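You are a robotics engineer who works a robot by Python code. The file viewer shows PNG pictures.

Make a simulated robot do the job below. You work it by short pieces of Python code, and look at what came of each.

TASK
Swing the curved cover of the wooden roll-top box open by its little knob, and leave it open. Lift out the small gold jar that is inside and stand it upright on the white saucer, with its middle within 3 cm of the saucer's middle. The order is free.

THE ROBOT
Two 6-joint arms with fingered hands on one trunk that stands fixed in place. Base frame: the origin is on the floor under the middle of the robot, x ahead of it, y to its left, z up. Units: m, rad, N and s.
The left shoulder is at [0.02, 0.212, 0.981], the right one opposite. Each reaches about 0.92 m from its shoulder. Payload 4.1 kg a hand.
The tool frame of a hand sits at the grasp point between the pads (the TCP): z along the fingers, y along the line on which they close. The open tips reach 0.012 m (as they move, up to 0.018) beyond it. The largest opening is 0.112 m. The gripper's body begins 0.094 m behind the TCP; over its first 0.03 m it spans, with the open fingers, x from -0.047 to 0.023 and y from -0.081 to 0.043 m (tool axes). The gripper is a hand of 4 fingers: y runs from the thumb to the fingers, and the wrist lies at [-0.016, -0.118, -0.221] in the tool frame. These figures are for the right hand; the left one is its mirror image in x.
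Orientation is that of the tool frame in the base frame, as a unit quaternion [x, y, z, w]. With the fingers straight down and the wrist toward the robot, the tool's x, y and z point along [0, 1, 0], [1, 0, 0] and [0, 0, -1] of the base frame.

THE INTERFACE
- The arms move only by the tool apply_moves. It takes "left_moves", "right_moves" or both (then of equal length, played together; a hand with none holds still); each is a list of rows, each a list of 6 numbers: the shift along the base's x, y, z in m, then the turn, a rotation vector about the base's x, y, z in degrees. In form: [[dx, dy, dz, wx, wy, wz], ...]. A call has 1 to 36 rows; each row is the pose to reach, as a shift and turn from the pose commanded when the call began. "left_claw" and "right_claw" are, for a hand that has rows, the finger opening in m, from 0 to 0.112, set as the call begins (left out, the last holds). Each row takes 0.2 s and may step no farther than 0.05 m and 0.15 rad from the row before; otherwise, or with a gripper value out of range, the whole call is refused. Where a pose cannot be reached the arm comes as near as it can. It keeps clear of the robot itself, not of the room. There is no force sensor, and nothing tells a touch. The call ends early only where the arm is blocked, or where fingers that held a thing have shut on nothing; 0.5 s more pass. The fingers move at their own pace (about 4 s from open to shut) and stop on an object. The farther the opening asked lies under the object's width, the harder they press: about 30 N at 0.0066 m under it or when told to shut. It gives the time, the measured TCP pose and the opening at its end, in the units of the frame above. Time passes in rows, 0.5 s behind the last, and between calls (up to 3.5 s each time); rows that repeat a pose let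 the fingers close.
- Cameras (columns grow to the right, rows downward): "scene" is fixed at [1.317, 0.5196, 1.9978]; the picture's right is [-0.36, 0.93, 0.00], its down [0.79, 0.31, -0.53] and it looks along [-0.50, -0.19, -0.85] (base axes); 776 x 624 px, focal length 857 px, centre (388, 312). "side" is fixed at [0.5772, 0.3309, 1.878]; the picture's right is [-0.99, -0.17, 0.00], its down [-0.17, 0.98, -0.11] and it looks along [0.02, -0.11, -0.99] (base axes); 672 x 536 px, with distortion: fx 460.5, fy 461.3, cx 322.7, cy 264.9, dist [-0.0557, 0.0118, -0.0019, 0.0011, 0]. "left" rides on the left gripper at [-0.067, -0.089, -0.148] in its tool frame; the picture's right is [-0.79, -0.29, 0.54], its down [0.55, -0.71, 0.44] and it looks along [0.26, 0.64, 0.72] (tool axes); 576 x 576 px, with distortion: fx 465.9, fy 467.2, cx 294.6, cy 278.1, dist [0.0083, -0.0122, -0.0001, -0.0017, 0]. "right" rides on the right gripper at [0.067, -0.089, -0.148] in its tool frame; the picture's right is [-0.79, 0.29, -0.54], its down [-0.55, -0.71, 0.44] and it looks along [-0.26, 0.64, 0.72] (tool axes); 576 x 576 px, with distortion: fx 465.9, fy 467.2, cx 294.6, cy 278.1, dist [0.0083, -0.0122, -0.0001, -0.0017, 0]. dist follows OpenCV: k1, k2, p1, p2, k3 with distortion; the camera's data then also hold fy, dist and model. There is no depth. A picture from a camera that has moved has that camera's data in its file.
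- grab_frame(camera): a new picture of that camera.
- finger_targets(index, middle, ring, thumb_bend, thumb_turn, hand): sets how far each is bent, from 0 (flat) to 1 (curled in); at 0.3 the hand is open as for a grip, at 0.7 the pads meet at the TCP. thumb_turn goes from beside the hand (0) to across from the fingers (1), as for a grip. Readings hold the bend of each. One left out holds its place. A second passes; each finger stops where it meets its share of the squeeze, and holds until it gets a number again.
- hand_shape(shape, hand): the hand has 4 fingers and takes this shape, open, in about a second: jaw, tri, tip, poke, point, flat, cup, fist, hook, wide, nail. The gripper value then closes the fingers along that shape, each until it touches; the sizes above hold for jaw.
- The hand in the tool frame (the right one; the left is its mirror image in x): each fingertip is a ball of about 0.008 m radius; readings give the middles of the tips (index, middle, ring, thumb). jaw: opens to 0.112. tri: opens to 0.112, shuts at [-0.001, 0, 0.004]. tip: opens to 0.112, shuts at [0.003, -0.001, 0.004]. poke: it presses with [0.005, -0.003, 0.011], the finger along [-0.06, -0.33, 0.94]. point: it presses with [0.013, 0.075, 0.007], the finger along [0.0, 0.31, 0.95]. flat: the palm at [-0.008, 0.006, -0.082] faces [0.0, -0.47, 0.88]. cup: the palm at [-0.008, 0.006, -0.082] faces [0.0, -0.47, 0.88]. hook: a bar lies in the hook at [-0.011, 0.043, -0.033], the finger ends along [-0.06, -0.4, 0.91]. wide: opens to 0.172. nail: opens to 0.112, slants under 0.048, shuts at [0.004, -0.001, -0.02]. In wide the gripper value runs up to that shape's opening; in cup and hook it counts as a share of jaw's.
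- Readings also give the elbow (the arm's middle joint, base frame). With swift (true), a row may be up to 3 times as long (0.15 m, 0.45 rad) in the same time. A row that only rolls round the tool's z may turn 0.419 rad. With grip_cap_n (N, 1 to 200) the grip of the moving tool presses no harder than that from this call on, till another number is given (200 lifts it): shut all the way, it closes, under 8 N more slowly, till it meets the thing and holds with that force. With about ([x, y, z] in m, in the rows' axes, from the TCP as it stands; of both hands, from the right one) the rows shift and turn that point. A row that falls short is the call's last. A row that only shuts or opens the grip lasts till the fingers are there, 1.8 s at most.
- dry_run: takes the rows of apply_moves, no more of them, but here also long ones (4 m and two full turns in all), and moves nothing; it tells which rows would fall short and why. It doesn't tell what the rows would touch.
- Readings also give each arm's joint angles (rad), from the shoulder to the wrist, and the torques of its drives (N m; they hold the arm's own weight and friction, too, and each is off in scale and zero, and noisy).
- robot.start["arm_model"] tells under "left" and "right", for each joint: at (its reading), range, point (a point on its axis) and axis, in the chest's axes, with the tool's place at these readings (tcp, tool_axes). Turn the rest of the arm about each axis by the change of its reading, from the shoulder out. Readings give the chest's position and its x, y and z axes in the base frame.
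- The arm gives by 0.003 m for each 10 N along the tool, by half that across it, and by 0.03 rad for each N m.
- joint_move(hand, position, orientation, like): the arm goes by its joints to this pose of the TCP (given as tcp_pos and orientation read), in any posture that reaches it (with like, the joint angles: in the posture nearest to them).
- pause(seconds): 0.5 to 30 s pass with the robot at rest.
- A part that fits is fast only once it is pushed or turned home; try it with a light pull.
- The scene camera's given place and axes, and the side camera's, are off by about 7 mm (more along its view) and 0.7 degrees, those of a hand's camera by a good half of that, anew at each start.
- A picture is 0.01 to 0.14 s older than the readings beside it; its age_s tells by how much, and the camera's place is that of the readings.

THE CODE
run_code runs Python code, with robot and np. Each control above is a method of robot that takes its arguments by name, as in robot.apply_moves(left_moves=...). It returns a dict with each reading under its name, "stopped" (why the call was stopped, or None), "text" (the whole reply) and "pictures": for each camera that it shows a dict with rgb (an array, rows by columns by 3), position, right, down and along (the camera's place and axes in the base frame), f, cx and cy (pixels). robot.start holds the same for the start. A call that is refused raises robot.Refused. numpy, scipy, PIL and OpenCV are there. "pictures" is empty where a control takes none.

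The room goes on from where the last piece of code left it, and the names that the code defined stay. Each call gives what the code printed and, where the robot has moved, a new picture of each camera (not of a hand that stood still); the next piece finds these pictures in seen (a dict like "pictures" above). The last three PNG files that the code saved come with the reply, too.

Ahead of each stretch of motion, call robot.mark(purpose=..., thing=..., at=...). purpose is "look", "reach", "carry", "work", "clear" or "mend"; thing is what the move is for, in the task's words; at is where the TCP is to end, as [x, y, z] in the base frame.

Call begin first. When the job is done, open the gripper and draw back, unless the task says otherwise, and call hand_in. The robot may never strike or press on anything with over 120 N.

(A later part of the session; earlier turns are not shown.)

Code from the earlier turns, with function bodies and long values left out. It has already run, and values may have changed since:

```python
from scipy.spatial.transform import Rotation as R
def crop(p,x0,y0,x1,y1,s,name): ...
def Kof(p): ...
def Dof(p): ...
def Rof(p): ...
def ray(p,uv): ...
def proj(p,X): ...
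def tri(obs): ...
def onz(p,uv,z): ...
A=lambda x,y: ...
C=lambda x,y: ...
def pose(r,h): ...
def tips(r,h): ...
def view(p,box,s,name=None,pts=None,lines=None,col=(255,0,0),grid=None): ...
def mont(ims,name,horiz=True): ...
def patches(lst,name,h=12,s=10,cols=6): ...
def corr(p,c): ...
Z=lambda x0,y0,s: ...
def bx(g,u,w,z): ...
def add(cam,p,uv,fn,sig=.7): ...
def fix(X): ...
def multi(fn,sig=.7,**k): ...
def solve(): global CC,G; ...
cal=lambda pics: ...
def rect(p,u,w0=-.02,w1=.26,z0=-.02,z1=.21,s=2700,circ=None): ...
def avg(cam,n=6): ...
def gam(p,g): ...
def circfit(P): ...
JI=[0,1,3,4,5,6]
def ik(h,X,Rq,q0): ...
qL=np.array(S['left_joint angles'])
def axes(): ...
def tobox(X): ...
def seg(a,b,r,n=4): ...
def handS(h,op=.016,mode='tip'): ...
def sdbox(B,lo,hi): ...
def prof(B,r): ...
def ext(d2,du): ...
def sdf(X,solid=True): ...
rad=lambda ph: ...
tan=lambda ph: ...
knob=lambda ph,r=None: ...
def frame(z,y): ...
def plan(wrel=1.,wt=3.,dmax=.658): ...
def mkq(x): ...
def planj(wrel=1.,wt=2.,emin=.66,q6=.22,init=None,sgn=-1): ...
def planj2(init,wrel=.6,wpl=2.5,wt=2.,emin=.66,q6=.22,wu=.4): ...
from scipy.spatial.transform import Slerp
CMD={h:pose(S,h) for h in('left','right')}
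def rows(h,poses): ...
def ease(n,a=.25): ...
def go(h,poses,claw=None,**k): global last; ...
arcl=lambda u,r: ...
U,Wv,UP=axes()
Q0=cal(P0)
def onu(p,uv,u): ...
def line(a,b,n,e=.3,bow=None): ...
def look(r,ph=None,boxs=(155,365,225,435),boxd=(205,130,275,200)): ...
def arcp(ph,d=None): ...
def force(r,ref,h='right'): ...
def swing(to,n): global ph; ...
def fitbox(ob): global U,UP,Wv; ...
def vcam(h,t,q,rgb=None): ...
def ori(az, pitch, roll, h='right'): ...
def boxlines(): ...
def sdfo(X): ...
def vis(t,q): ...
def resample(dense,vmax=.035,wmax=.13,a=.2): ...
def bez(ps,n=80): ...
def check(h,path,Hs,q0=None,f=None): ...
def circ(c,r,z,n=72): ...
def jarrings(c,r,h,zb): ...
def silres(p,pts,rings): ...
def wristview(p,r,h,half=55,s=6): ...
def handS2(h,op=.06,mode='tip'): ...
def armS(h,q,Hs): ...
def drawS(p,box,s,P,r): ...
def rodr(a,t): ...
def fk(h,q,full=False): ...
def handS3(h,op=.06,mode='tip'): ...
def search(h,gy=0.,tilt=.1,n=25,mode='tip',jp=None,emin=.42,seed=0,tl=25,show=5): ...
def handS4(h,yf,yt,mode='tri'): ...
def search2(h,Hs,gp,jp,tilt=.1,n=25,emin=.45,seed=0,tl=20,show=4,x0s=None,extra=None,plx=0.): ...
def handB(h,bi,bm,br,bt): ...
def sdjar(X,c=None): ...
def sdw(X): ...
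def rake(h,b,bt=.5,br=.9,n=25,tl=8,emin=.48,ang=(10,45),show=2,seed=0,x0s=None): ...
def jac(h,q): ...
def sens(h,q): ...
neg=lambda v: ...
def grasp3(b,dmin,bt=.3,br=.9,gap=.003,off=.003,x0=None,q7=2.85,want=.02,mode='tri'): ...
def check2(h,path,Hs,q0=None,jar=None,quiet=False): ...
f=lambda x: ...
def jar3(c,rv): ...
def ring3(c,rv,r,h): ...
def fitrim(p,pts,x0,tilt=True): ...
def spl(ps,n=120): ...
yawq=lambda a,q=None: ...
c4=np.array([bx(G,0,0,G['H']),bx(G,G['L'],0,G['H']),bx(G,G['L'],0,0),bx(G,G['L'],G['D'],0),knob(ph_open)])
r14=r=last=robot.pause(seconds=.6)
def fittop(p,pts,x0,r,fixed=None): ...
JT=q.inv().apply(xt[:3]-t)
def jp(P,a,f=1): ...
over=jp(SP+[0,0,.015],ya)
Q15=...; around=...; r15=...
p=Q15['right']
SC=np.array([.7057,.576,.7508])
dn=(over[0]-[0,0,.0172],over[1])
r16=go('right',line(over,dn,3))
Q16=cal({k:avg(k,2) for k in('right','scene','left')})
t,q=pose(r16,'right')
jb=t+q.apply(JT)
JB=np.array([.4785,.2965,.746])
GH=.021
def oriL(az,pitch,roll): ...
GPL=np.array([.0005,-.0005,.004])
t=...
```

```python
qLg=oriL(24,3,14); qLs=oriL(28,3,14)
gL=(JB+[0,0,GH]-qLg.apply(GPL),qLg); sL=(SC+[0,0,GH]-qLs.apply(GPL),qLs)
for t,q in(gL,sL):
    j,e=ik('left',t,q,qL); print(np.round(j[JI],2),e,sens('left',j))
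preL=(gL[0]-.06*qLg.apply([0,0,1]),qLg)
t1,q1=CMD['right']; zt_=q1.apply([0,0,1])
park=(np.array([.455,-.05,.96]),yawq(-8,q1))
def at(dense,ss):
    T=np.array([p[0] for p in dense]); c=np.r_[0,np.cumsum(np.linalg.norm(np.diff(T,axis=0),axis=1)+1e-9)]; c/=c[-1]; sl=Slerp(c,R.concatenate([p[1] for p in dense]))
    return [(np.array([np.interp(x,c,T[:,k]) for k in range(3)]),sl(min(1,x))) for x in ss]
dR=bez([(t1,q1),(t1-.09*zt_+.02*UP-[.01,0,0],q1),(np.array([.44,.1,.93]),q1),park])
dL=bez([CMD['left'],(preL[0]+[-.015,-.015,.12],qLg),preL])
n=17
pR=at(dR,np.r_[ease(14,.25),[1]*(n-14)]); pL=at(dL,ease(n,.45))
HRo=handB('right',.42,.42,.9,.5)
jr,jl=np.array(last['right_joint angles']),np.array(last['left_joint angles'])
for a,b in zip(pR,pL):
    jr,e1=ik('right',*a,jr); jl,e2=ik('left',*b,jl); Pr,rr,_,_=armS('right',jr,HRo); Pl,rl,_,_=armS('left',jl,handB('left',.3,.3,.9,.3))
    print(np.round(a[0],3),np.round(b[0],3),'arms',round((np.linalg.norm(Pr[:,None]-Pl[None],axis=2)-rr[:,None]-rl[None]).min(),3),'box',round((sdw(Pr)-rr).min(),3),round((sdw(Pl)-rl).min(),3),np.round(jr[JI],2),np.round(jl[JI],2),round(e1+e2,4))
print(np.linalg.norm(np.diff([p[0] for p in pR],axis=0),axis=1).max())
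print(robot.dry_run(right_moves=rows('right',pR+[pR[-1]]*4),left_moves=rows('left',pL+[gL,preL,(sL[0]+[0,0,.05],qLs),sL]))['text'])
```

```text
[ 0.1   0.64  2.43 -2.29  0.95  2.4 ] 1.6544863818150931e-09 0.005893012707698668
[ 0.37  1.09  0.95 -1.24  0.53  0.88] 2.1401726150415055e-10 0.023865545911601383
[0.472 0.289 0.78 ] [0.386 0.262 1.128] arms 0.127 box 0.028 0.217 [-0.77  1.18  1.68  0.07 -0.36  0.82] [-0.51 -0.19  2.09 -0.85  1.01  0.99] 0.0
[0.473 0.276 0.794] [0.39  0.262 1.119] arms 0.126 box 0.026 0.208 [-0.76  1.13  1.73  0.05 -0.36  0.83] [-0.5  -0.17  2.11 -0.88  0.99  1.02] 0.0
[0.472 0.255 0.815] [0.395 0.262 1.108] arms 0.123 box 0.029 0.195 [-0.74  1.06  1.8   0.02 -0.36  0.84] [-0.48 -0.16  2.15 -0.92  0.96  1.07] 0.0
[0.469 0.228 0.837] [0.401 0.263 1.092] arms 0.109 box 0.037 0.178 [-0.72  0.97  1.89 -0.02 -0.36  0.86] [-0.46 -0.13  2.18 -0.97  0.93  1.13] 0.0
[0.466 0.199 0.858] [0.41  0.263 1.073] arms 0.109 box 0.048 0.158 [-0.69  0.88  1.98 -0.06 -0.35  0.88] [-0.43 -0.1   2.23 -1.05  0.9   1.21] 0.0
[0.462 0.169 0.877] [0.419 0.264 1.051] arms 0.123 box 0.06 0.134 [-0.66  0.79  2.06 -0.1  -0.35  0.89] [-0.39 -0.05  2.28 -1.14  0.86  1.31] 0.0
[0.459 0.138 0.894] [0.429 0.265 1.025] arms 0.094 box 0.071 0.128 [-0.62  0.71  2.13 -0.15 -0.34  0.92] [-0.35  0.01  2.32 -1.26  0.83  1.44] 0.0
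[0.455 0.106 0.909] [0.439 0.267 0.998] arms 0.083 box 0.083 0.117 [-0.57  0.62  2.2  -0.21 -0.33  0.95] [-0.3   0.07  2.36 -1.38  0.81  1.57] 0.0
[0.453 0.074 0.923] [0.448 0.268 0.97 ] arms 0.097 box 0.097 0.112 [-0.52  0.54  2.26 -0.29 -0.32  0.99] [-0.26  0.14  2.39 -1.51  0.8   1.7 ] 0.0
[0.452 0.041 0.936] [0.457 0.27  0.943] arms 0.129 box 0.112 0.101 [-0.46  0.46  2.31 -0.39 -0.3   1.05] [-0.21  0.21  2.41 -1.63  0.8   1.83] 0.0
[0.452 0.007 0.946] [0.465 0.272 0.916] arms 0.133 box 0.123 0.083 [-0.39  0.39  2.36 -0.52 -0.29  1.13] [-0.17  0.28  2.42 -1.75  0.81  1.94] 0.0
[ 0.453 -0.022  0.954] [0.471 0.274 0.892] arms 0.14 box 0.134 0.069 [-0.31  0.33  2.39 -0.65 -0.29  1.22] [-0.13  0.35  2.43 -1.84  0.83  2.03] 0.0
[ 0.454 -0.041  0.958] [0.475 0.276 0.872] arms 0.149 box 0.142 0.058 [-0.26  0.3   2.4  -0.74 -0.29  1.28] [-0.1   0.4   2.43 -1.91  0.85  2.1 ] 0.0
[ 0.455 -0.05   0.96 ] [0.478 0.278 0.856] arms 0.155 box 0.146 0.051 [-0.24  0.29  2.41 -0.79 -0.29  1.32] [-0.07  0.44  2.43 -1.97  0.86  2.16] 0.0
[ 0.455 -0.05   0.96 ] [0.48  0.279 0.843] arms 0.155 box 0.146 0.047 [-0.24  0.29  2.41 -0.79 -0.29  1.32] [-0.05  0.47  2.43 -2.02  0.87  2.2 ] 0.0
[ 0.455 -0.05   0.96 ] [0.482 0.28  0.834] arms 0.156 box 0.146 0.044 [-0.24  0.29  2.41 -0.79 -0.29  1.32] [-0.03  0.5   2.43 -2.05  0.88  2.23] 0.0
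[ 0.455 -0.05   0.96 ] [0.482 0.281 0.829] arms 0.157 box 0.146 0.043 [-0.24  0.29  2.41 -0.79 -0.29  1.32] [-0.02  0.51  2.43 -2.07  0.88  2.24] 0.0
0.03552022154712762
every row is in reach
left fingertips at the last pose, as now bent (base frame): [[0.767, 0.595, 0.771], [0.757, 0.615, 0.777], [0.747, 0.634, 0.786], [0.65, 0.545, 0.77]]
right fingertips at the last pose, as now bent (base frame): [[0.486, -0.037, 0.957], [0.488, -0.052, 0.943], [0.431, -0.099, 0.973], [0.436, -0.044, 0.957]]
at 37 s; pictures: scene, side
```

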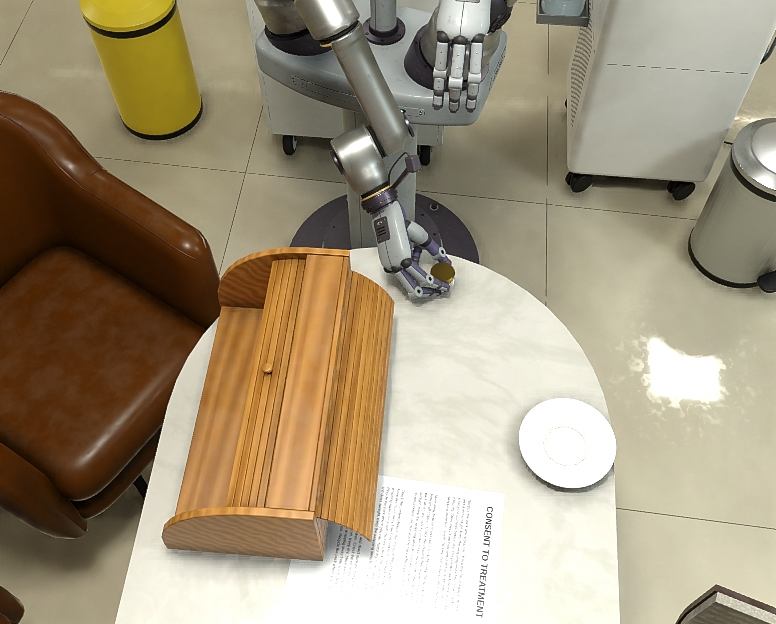

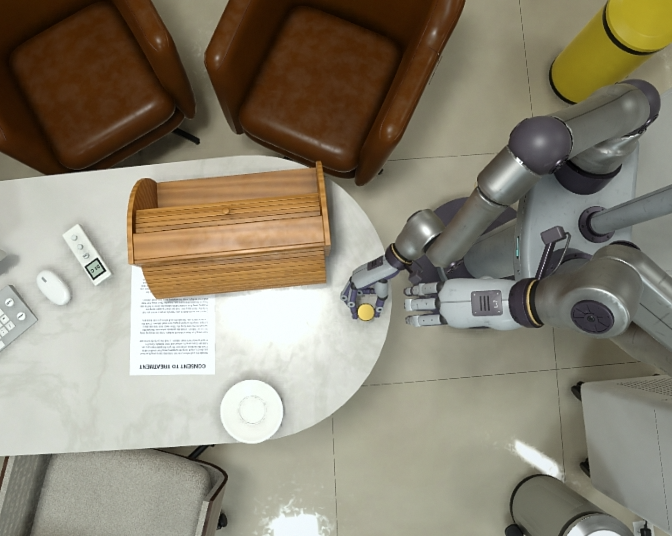

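```python
robot.mark(purpose='clear',thing='small gold jar',at=[float(v) for v in park[0]])
r=robot.finger_targets(index=.42,middle=.42,thumb_bend=.5,hand='right'); print(r['right_fingertips'],r['right_bend'])
robot.mark(purpose='reach',thing='small gold jar',at=[float(v) for v in gL[0]])
r=robot.hand_shape(shape='tri',hand='left'); print(r['right_fingertips'],r['left_fingertips'],r['left_bend'])
ft=np.array(r['right_fingertips'])
if ft[:2,1].min()>.042 and ft[3,1]<-.031:
    r17=last=robot.apply_moves(right_moves=rows('right',pR),left_moves=rows('left',pL),left_claw=.068)
    print(last['text'])
    if not last['stopped']: CMD['right'],CMD['left']=pR[-1],pL[-1]
    Q17=cal({k:avg(k,3) for k in('left','scene','side')})
    mont([around(Q17['left'],JB+[0,0,.018],80,5,lines=jar3(JB,(0,0))),around(Q17['scene'],JB,40,10,lines=jar3(JB,(0,0)),pts=tips(last,'left'))],'a.png')
```

```text
[[0.0089, 0.0429, 0.0063], [-0.011, 0.0478, 0.0058], [-0.0274, -0.0265, -0.0447], [-0.0004, -0.0444, 0.0041]] [0.43, 0.41, 0.94, 0.42, 0.99]
[[0.0089, 0.0429, 0.0063], [-0.011, 0.0471, 0.0061], [-0.0274, -0.0265, -0.0447], [-0.0004, -0.0444, 0.0041]] [[-0.0118, 0.0631, 0.0043], [0.0109, 0.0637, 0.0047], [0.0271, -0.0199, -0.0387], [0.0002, -0.0636, 0.002]] [0.3, 0.3, 0.9, 0.3, 0.97]
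time_s: 42.6
left_tcp_pos: [0.4817, 0.2794, 0.8284]
left_orientation: [0.537, 0.834, 0.087, -0.089]
left_width: 0.0686
left_shape: tri
left_bend: [0.46, 0.46, 0.93, 0.45, 0.99]
left_fingertips: [[-0.01, 0.0412, 0.0043], [0.0101, 0.0422, 0.0038], [0.0262, -0.0212, -0.0459], [-0.0004, -0.043, 0.0032]]
left_joint angles: [-0.021, 0.511, 0.0, 2.426, -2.07, 0.878, 2.241]
left_joint torques: [-5.7, -18.47, -0.1, -4.23, -0.48, 0.66, 0.01]
left_elbow: [0.2341, 0.3129, 1.2695]
right_tcp_pos: [0.4557, -0.0484, 0.9587]
right_orientation: [0.667, 0.625, 0.241, -0.326]
right_width: 0.0695
right_shape: fingers
right_bend: [0.42, 0.42, 0.94, 0.49, 1.0]
right_fingertips: [[0.0099, 0.0465, 0.0054], [-0.0108, 0.0474, 0.0059], [-0.0274, -0.0265, -0.0447], [-0.0008, -0.037, 0.0026]]
right_joint angles: [-0.237, 0.291, 0.0, 2.41, -0.784, -0.293, 1.309]
right_joint torques: [-4.48, -12.76, 0.05, -6.27, -0.75, -1.33, -0.01]
right_elbow: [0.158, -0.2998, 1.3191]
left joints allow a turn about the tool's z of: [0.873, -1.571]
right joints allow a turn about the tool's z of: [2.793, -3.316]
chest position: [0.0009, -0.0003, 0.9803]
chest axes: [[1.0, 0.0, 0.0], [0.0, 1.0, 0.0], [0.0, 0.0, 1.0]]
at 43 s; pictures: scene, right, left, side, a.png
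```

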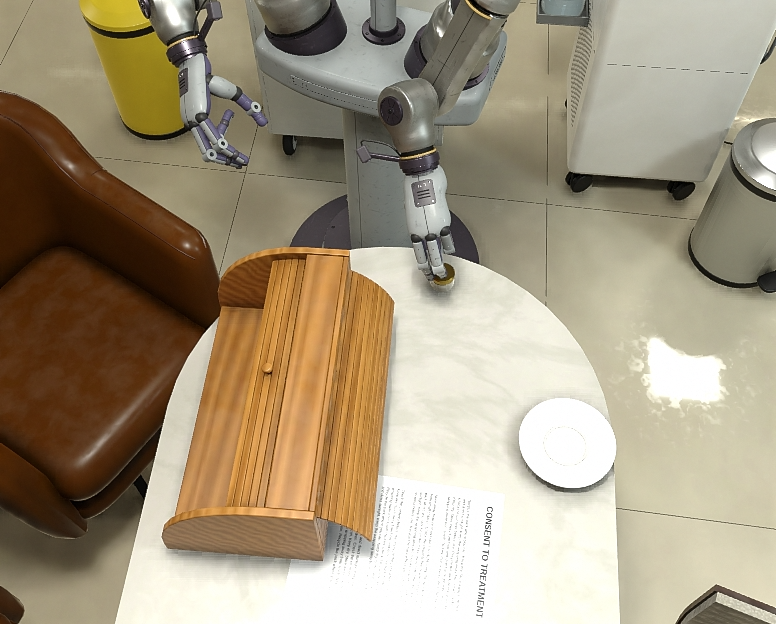

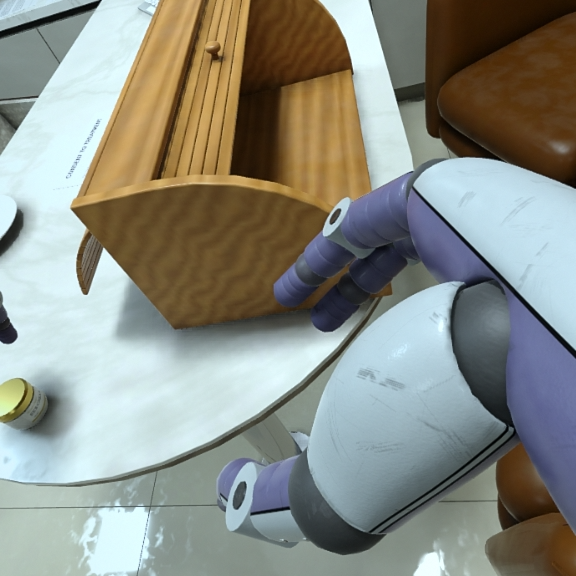

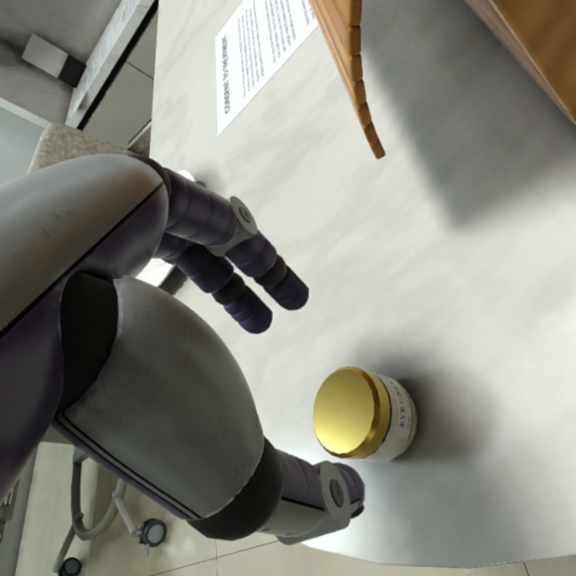

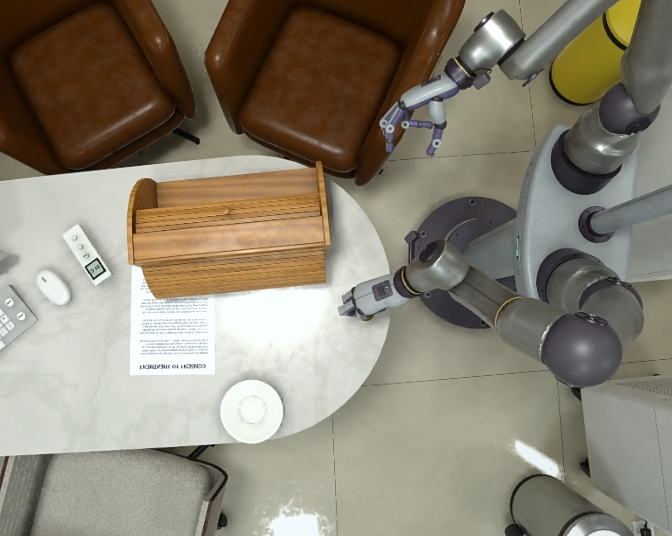

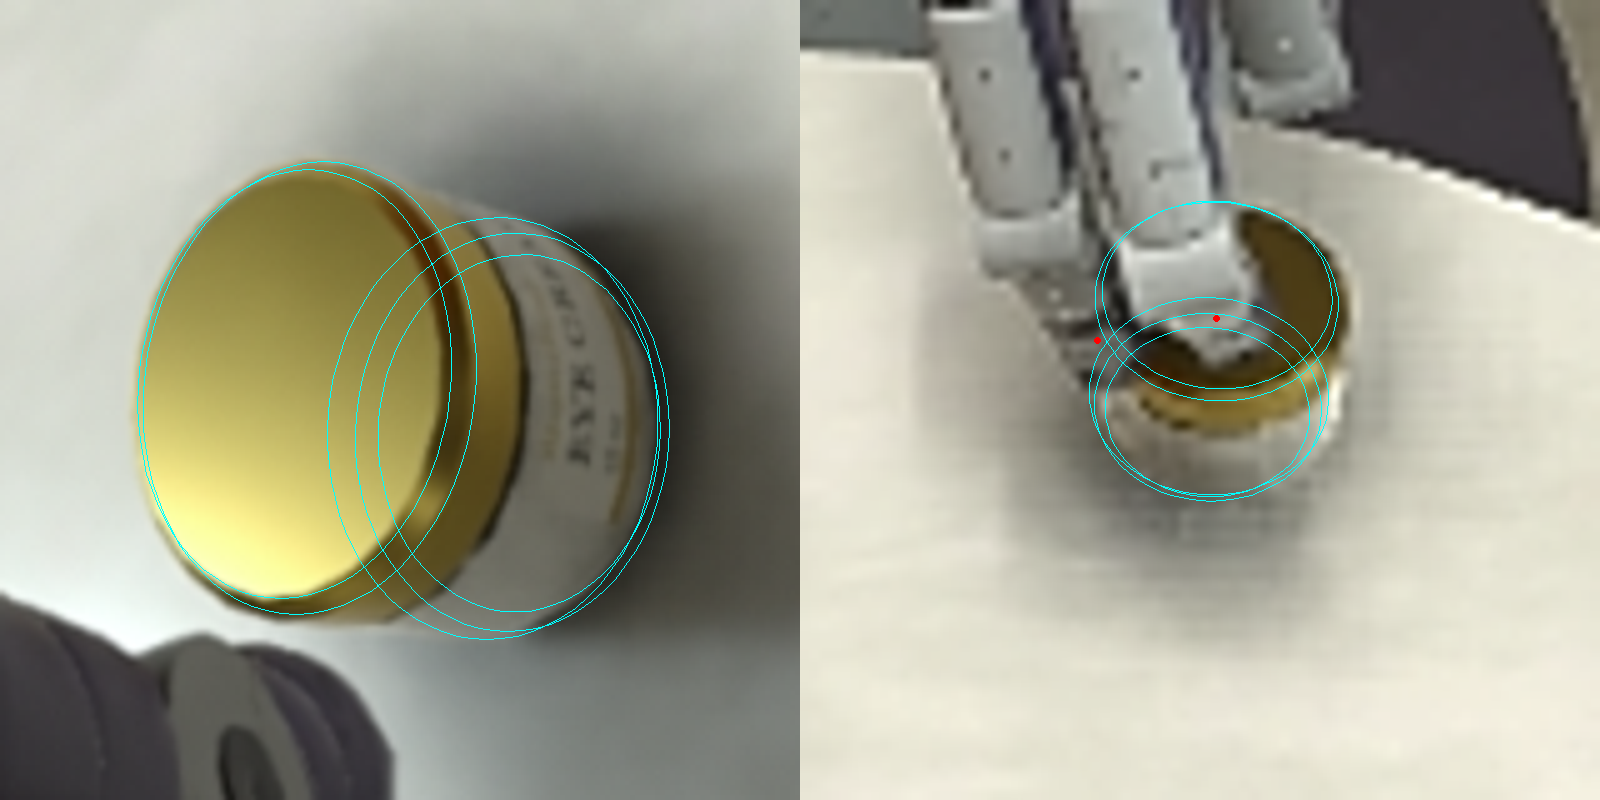

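```python
JB=np.array([.4778,.2983,.746]); CMD['left']=(pose(r17,'left')[0],CMD['left'][1])
gL=(JB+[0,0,.020]-qLg.apply(GPL),qLg)
robot.mark(purpose='reach',thing='small gold jar',at=[float(v) for v in gL[0]])
r18=go('left',line(CMD['left'],gL,5))
p18=corr(avg('left',2),CC['left'])
r19=go('left',[gL],claw=0.,grip_cap_n=14)
Q19=cal({k:avg(k,2) for k in('left','scene','right')})
mont([around(p18,JB+[0,0,.025],110,3,lines=jar3(JB,(0,0))),around(Q19['left'],JB+[0,0,.025],110,3,lines=jar3(JB,(0,0)))],'a.png')
mont([around(Q19['scene'],JB,40,8),view(Q19['right'],(0,340,110,450),6)],'b.png')
```

```text
stopped None t 44.1 tcp [0.479  0.2981 0.7694] err [ 0.0003  0.001  -0.0004] [-0.2   0.12  0.1 ] w 0.0686
 q [0.115, 0.642, 0.0, 2.431, -2.3, 0.941, 2.395] tau [-5.85, -19.5, -0.06, -2.99, -0.49, 0.86, 0.06]
 tips [[-0.01, 0.0412, 0.0043], [0.0101, 0.0422, 0.0038], [0.0262, -0.0212, -0.0459], [-0.0004, -0.043, 0.0032]] [0.46, 0.46, 0.93, 0.45, 0.99]
stopped None t 46.2 tcp [0.4789 0.2981 0.769 ] err [ 0.0002  0.001  -0.0008] [-0.04  0.16  0.1 ] w 0.0328
 q [0.115, 0.642, 0.0, 2.431, -2.3, 0.941, 2.395] tau [-6.03, -20.02, -0.35, -3.09, -0.47, 0.74, -0.01]
 tips [[-0.0077, 0.0226, 0.0041], [0.0109, 0.0228, 0.0044], [0.0271, -0.0241, -0.0531], [-0.0005, -0.0268, 0.0029]] [0.59, 0.59, 0.98, 0.57, 1.0]
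at 46 s; pictures: scene, left, side, a.png, b.png
```

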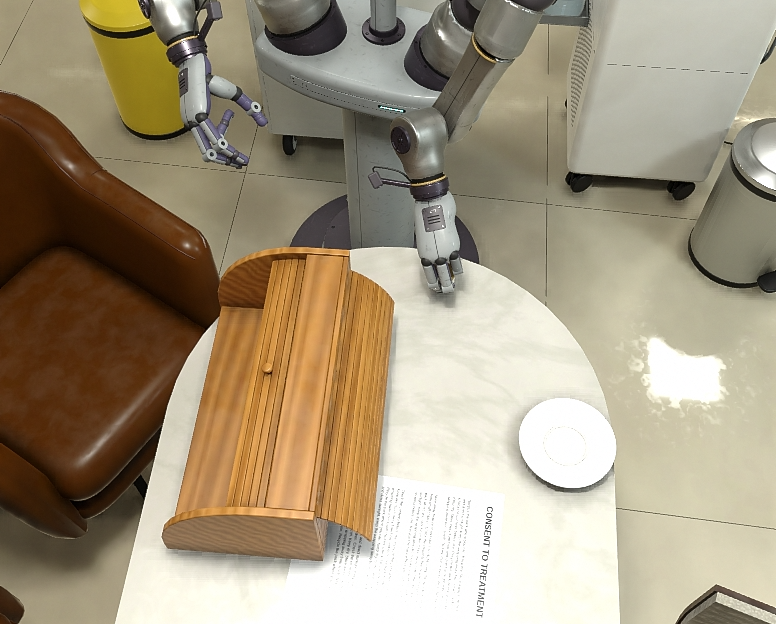

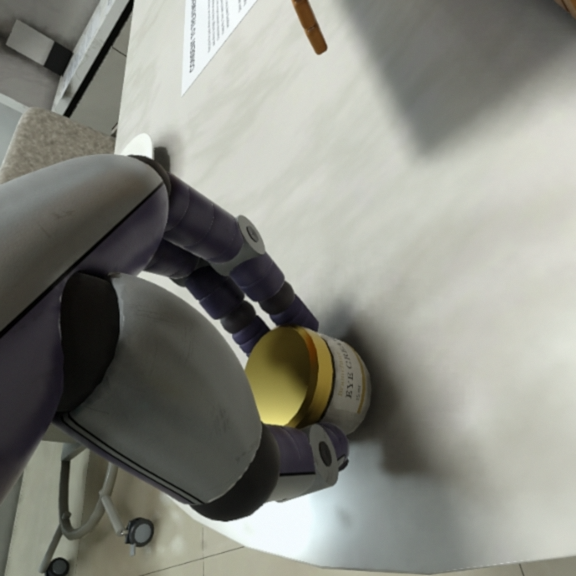

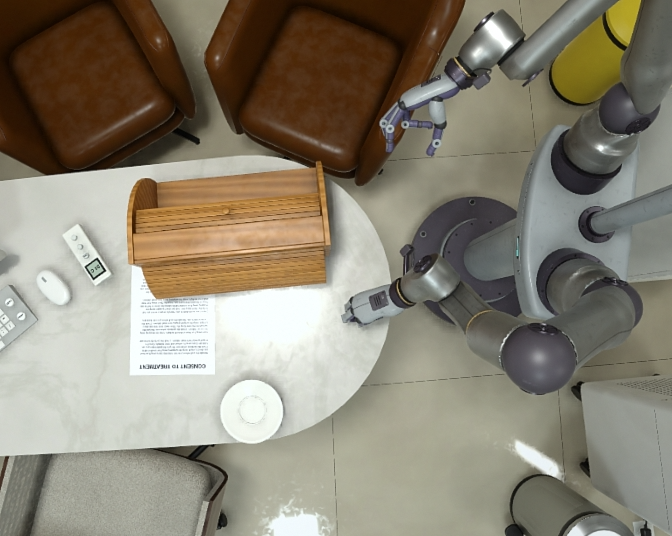

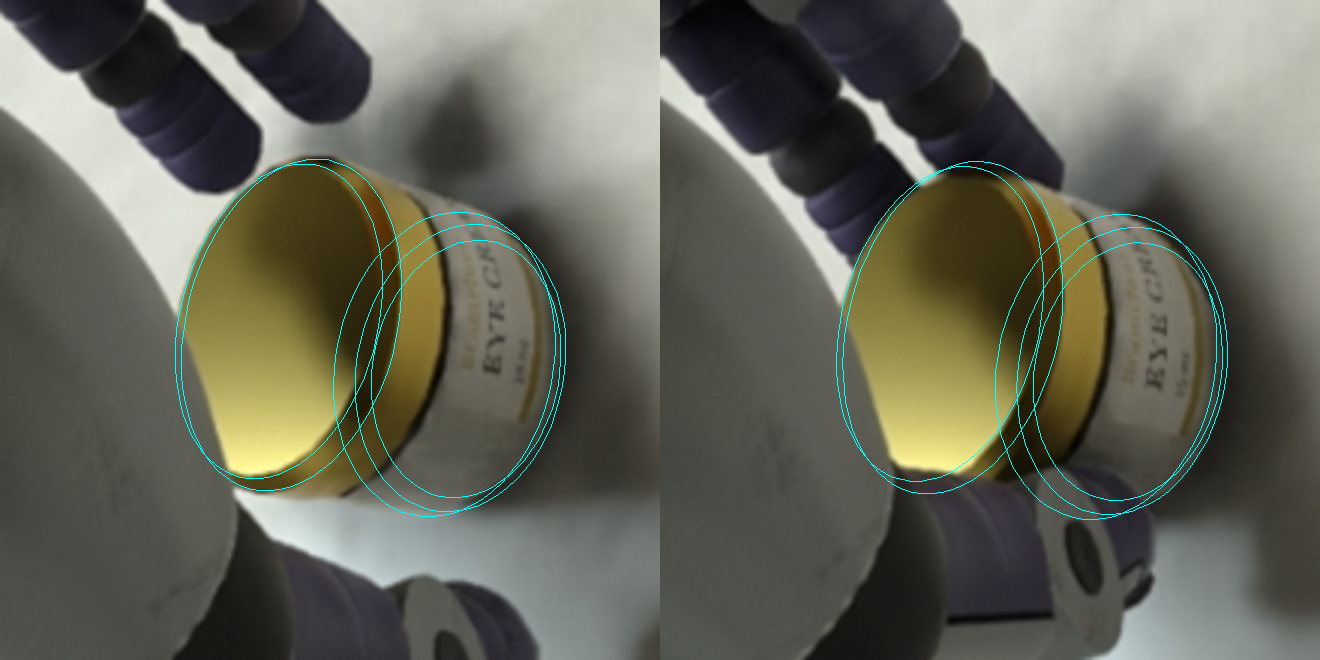

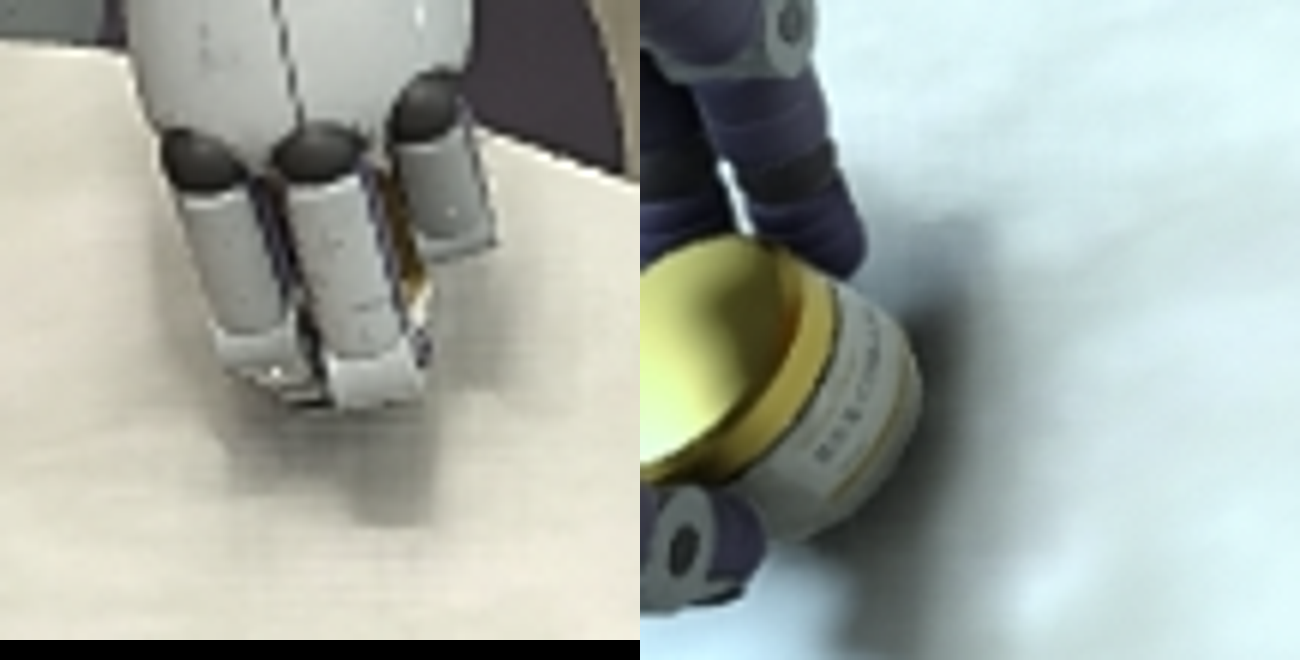

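```python
JTL=qLg.inv().apply(JB-.0017*qLg.apply([0,1,0])*[1,1,0]-pose(r19,'left')[0])
sL=(SC-qLs.apply(JTL),qLs); ovL=(sL[0]+[0,0,.014],qLs)
pC=resample(bez([gL,(gL[0]+[0,.005,.11],qLg),(sL[0]+[-.01,-.012,.105],qLs),ovL]),vmax=.034,a=.28)
c,e,dq,qq=check2('left',pC,handB('left',.58,.58,.9,.57)); d=robot.dry_run(left_moves=rows('left',pC+[sL]))['text']; print(c,e,dq,d)
if c>.025 and dq<.35 and d.startswith('every'):
    robot.mark(purpose='carry',thing='small gold jar',at=[float(v) for v in sL[0]])
    r20=go('left',pC)
    Q20=cal({k:avg(k,3) for k in('left','scene','side','right')})
    t,q=pose(r20,'left'); jb=t+q.apply(JTL); print(jb-SC)
    sl_=[circ(SC,.033,SC[2]),circ(SC,.075,.765)]
    view(Q20['left'],(120,180,560,576),2,'a.png',lines=sl_+jar3(jb,(0,0)))
    mont([around(Q20['scene'],SC,65,5,lines=sl_+jar3(jb,(0,0))),around(Q20['side'],SC,46,7,lines=sl_+jar3(jb,(0,0)))],'b.png')
```

```text
[0.479 0.298 0.777] clr 0.048 26 low 0.017 jar 0.318 [ 0.1   0.62  2.43 -2.28  0.93  2.38] 0.0 -0.0254
[0.482 0.302 0.792] clr 0.052 26 low 0.031 jar 0.318 [ 0.09  0.58  2.43 -2.24  0.91  2.33] 0.0 -0.0252
[0.491 0.313 0.81 ] clr 0.061 26 low 0.049 jar 0.319 [ 0.1   0.54  2.39 -2.19  0.86  2.26] 0.0 -0.0254
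[0.506 0.333 0.827] clr 0.079 26 low 0.066 jar 0.32 [ 0.12  0.51  2.33 -2.14  0.8   2.15] 0.0 -0.0261
[0.526 0.357 0.839] clr 0.098 45 low 0.079 jar 0.323 [ 0.15  0.5   2.24 -2.08  0.75  2.04] 0.0 -0.0271
[0.546 0.382 0.847] clr 0.09 45 low 0.087 jar 0.328 [ 0.18  0.51  2.14 -2.03  0.7   1.94] 0.0 -0.028
[0.568 0.407 0.852] clr 0.091 45 low 0.092 jar 0.335 [ 0.21  0.54  2.04 -1.97  0.65  1.84] 0.0 -0.0287
[0.589 0.433 0.854] clr 0.102 45 low 0.094 jar 0.343 [ 0.24  0.57  1.92 -1.9   0.61  1.73] 0.0 -0.0289
[0.61  0.459 0.854] clr 0.119 45 low 0.093 jar 0.339 [ 0.26  0.62  1.8  -1.82  0.58  1.61] 0.0 -0.0287
[0.632 0.485 0.851] clr 0.14 45 low 0.091 jar 0.336 [ 0.29  0.68  1.66 -1.72  0.56  1.48] 0.0 -0.0279
[0.653 0.51  0.845] clr 0.149 45 low 0.085 jar 0.335 [ 0.31  0.75  1.51 -1.6   0.54  1.33] 0.0 -0.0264
[0.673 0.535 0.836] clr 0.157 45 low 0.076 jar 0.335 [ 0.32  0.84  1.34 -1.46  0.53  1.16] 0.0 -0.0239
[0.691 0.556 0.823] clr 0.161 45 low 0.062 jar 0.335 [ 0.34  0.93  1.15 -1.32  0.54  0.99] 0.0 -0.0207
[0.702 0.569 0.808] clr 0.161 45 low 0.048 jar 0.333 [ 0.35  1.02  1.01 -1.22  0.56  0.87] 0.0 -0.0175
[0.707 0.575 0.795] clr 0.159 45 low 0.035 jar 0.331 [ 0.35  1.07  0.93 -1.18  0.56  0.82] 0.0 -0.0155
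[0.708 0.577 0.788] clr 0.156 45 low 0.027 jar 0.329 [ 0.36  1.09  0.91 -1.17  0.56  0.81] 0.0 -0.0149
0.04821923200849891 1.1066951967554377e-08 0.18337706002249954 every row is in reach
left fingertips at the last pose, as now bent (base frame): [[0.732, 0.583, 0.769], [0.723, 0.599, 0.774], [0.679, 0.577, 0.83], [0.685, 0.566, 0.769]]
stopped None t 49.9 tcp [0.7096 0.5785 0.7883] err [0.0013 0.0018 0.0005] [-0.07 -0.07 -0.24] w 0.0317
 q [0.361, 1.089, 0.0, 0.901, -1.166, 0.553, 0.801] tau [-9.19, -32.21, -0.21, -8.11, -0.86, -0.38, 0.02]
 tips [[-0.0075, 0.023, 0.0048], [0.0109, 0.0228, 0.0044], [0.0281, -0.0239, -0.0628], [-0.0003, -0.0284, 0.0024]] [0.59, 0.6, 1.0, 0.57, 1.0]
[0.0013 0.0018 0.0145]
at 50 s; pictures: scene, left, side, a.png, b.png
```

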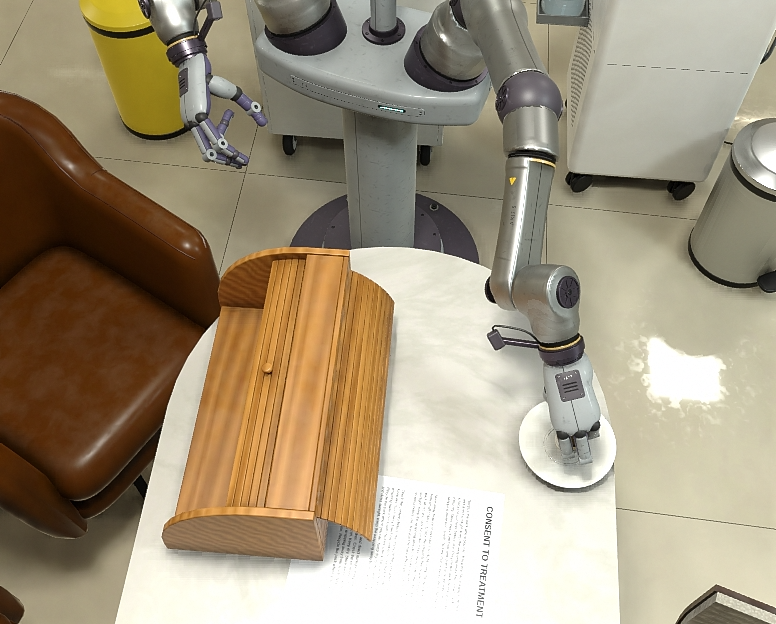

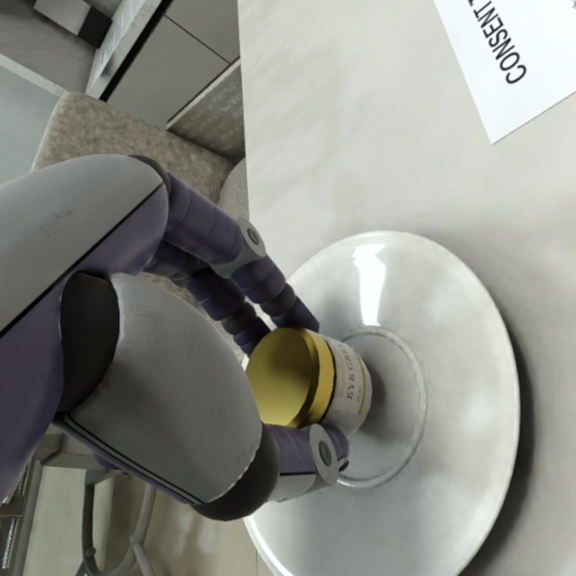

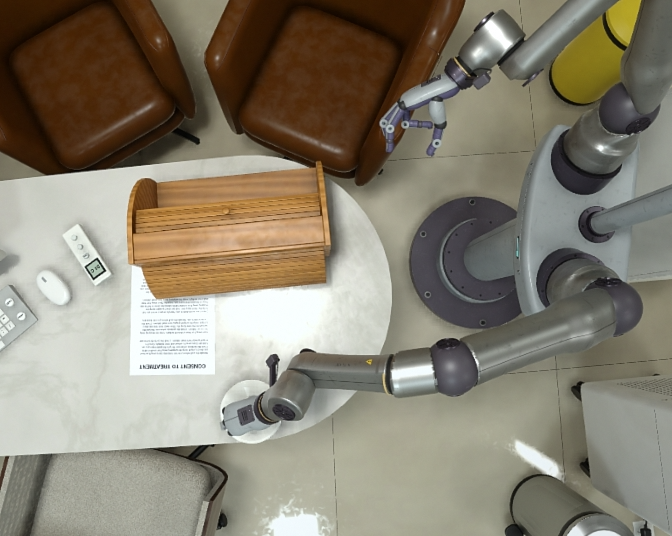

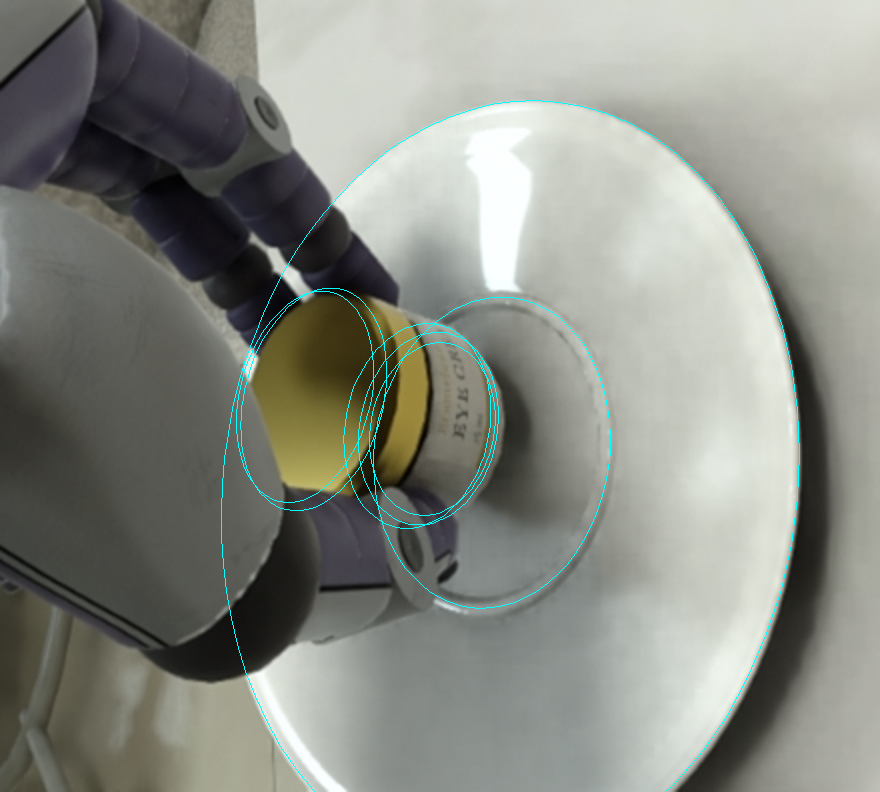

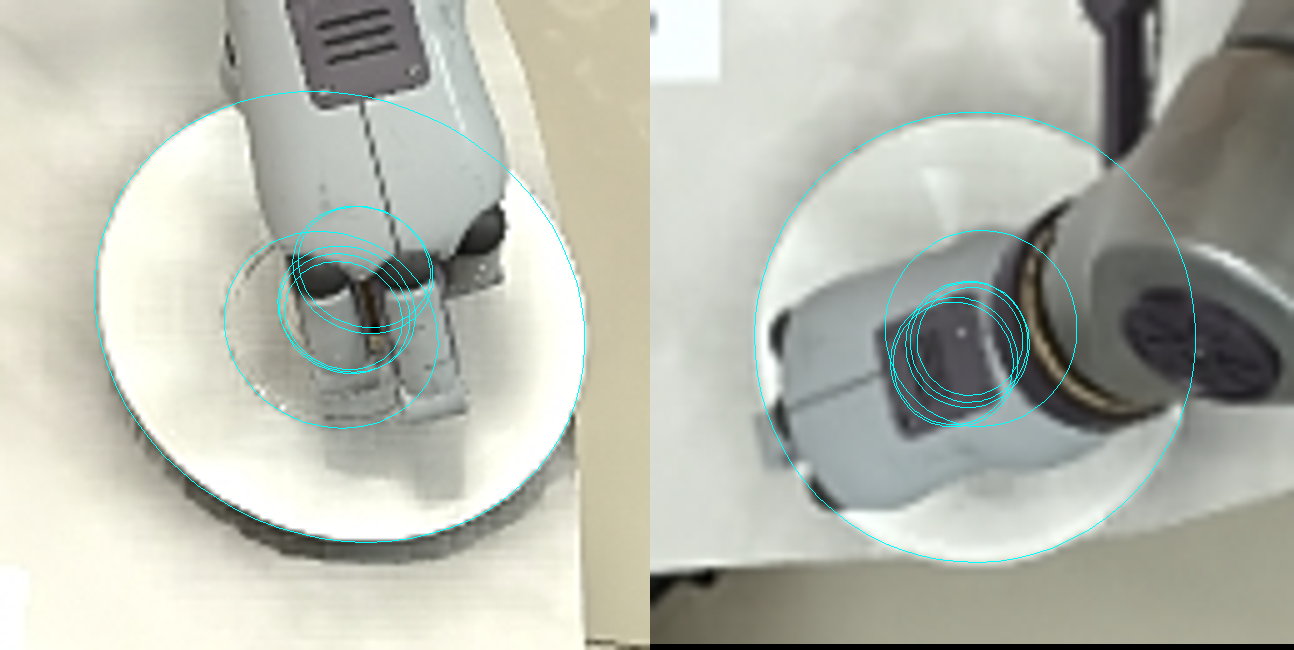

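```python
dnL=(ovL[0]+[-.0005,-.0005,-.016],qLs)
r21=go('left',line(ovL,dnL,4)); print('F',force(r21,r20,'left'))
Q21=cal({k:avg(k,3) for k in('left',)})
t,q=pose(r21,'left'); print(t+q.apply(JTL)-SC)
mont([view(gam(Q20['left'],.8),(230,290,430,490),4),view(gam(Q21['left'],.8),(230,290,430,490),4)],'a.png')
```

```text
stopped None t 50.8 tcp [0.7093 0.5784 0.7761] err [0.0015 0.0022 0.0043] [ 0.07 -0.31 -0.12] w 0.0314
 q [0.372, 1.101, 0.0, 0.922, -1.22, 0.531, 0.857] tau [-7.04, -26.29, -0.01, -5.26, -0.48, -0.3, 0.08]
 tips [[-0.0075, 0.023, 0.0048], [0.0109, 0.0228, 0.0044], [0.0281, -0.0239, -0.0628], [-0.0003, -0.0284, 0.0024]] [0.59, 0.59, 1.0, 0.57, 1.0]
F [-2.8069 -2.1224  8.6917]
[0.0011 0.0018 0.0023]
at 51 s; pictures: scene, left, side, a.png
```

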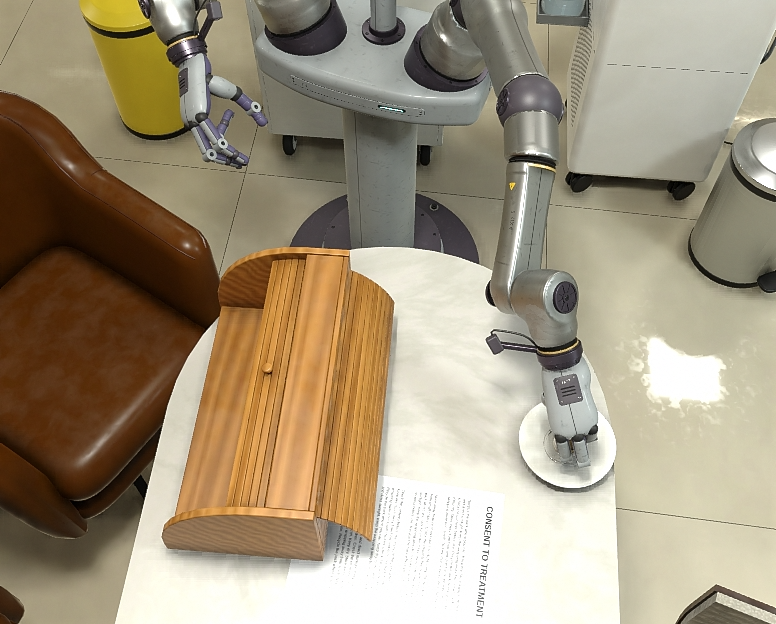

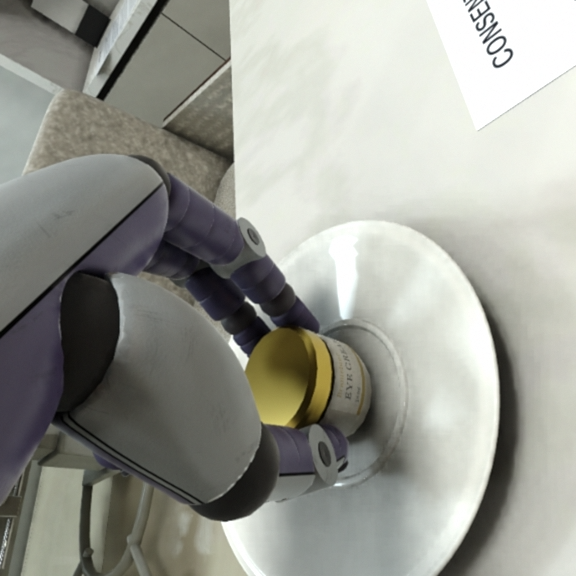

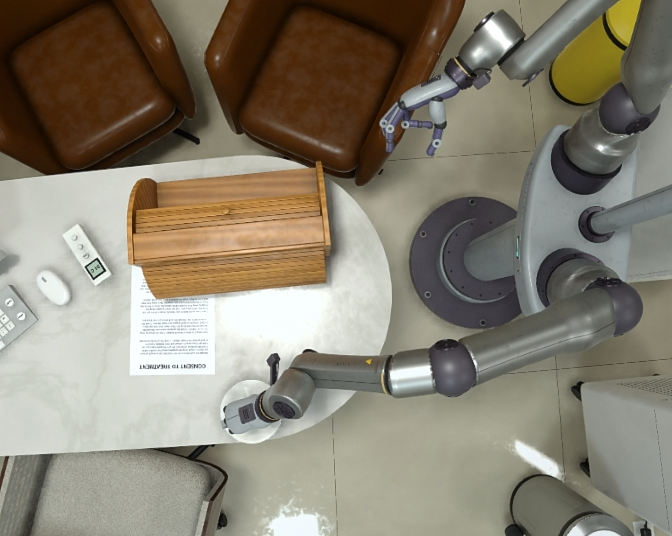

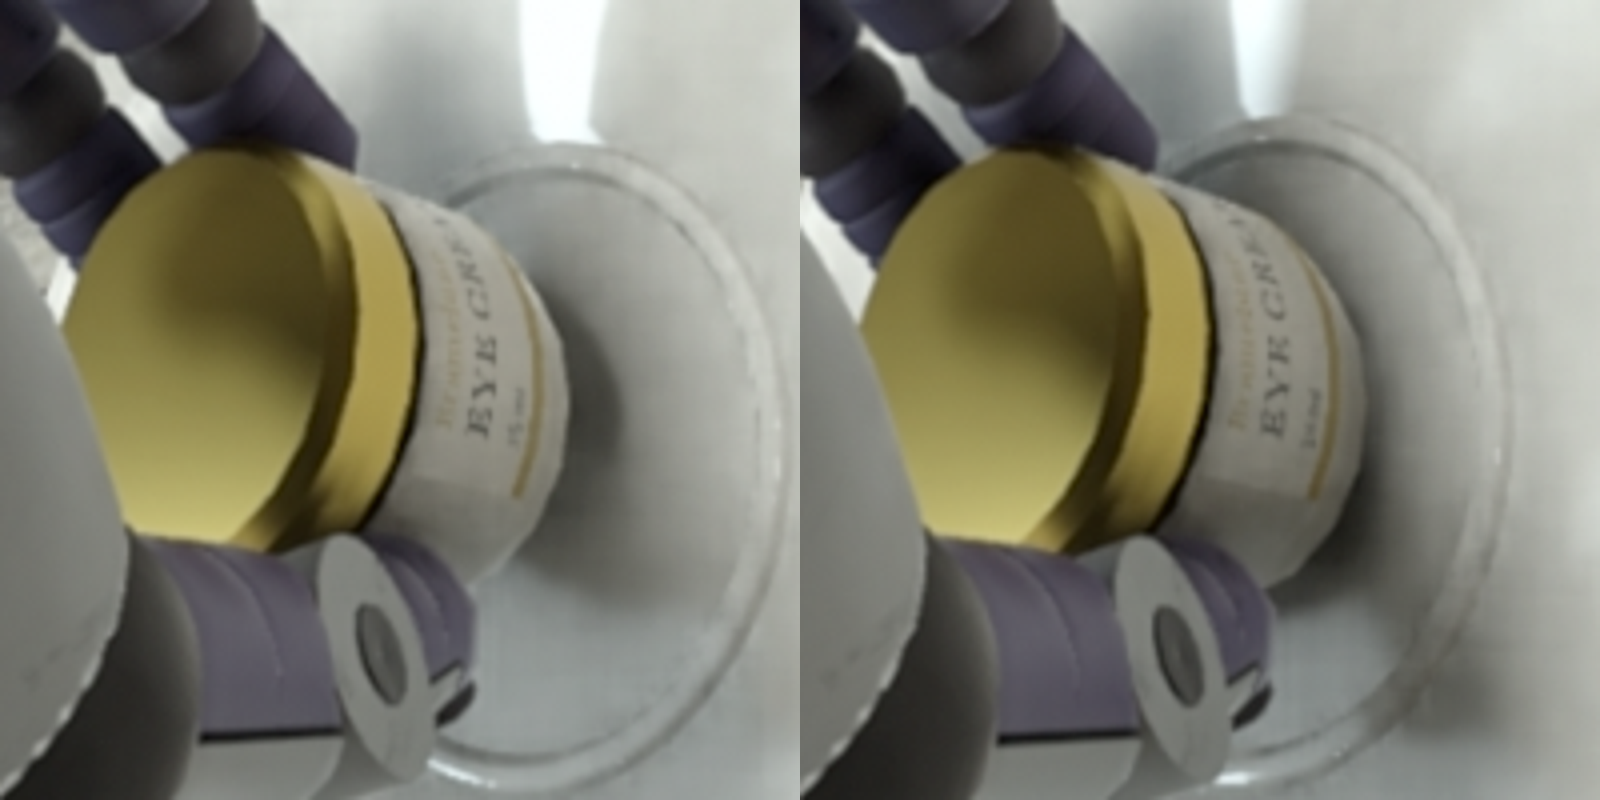

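```python
rel=(dnL[0]+[0,0,.003],qLs); endL=(rel[0]+[-.15,-.10,.17],qLs)
robot.mark(purpose='clear',thing='small gold jar',at=[float(v) for v in endL[0]])
r22=go('left',[rel,rel],claw=.062)
if r22['left_width']<.052: r22=go('left',[rel],claw=.062)
pD=resample(bez([rel,(rel[0]+[0,-.008,.12],qLs),endL]),vmax=.036,a=.3)
c,e,dq,_=check2('left',pD,handB('left',.3,.3,.9,.3),quiet=True); print(c,e,dq)
if r22['left_width']>=.052 and c>.04 and e<.001 and dq<.35:
    r23=go('left',pD,claw=.085)
    Q23=cal({k:avg(k,3) for k in('left','scene','side','right')})
    jb=SC+[0,0,.002]
    mont([around(Q23['scene'],SC,65,5,lines=sl_+jar3(jb,(0,0))[-1:]),around(Q23['side'],SC,46,7,lines=sl_+jar3(jb,(0,0))[-1:])],'a.png')
    view(Q23['scene'],(140,220,420,580),3,'b.png',pts=c4)
```

```text
stopped None t 51.7 tcp [0.7079 0.5775 0.7742] err [ 0.0001  0.0013 -0.0006] [ 0.03 -0.13 -0.25] w 0.0386
 q [0.372, 1.1, 0.0, 0.929, -1.223, 0.529, 0.862] tau [-8.62, -31.58, -0.36, -7.46, -0.89, -0.39, 0.09]
 tips [[-0.0082, 0.0268, 0.0057], [0.0118, 0.0275, 0.005], [0.0287, -0.0237, -0.0624], [-0.0002, -0.0323, 0.0027]] [0.56, 0.56, 1.0, 0.55, 1.0]
stopped None t 52.2 tcp [0.708  0.5776 0.7745] err [ 0.0002  0.0014 -0.0003] [ 0.03 -0.13 -0.25] w 0.0619
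 q [0.372, 1.1, 0.0, 0.929, -1.223, 0.529, 0.862] tau [-8.73, -32.46, -0.34, -7.53, -0.84, -0.36, 0.03]
 tips [[-0.0107, 0.0394, 0.0046], [0.0112, 0.039, 0.0052], [0.0264, -0.0225, -0.0469], [0.0002, -0.0403, 0.0029]] [0.47, 0.48, 0.94, 0.48, 1.0]
0.14987876326398467 1.11047427382949e-09 0.15563364184957806
stopped None t 54.7 tcp [0.5589 0.4769 0.9445] err [ 0.0011  0.0007 -0.0003] [ 0.04 -0.16  0.  ] w 0.0874
 q [0.227, 0.384, 0.0, 1.892, -1.567, 0.607, 1.363] tau [-6.57, -20.33, 0.04, -7.09, -0.74, 0.19, 0.03]
 tips [[-0.0108, 0.0498, 0.0047], [0.0113, 0.0502, 0.005], [0.0267, -0.0217, -0.0443], [-0.0002, -0.0515, 0.0035]] [0.39, 0.39, 0.94, 0.39, 0.99]
at 55 s; pictures: scene, left, side, a.png, b.png
```

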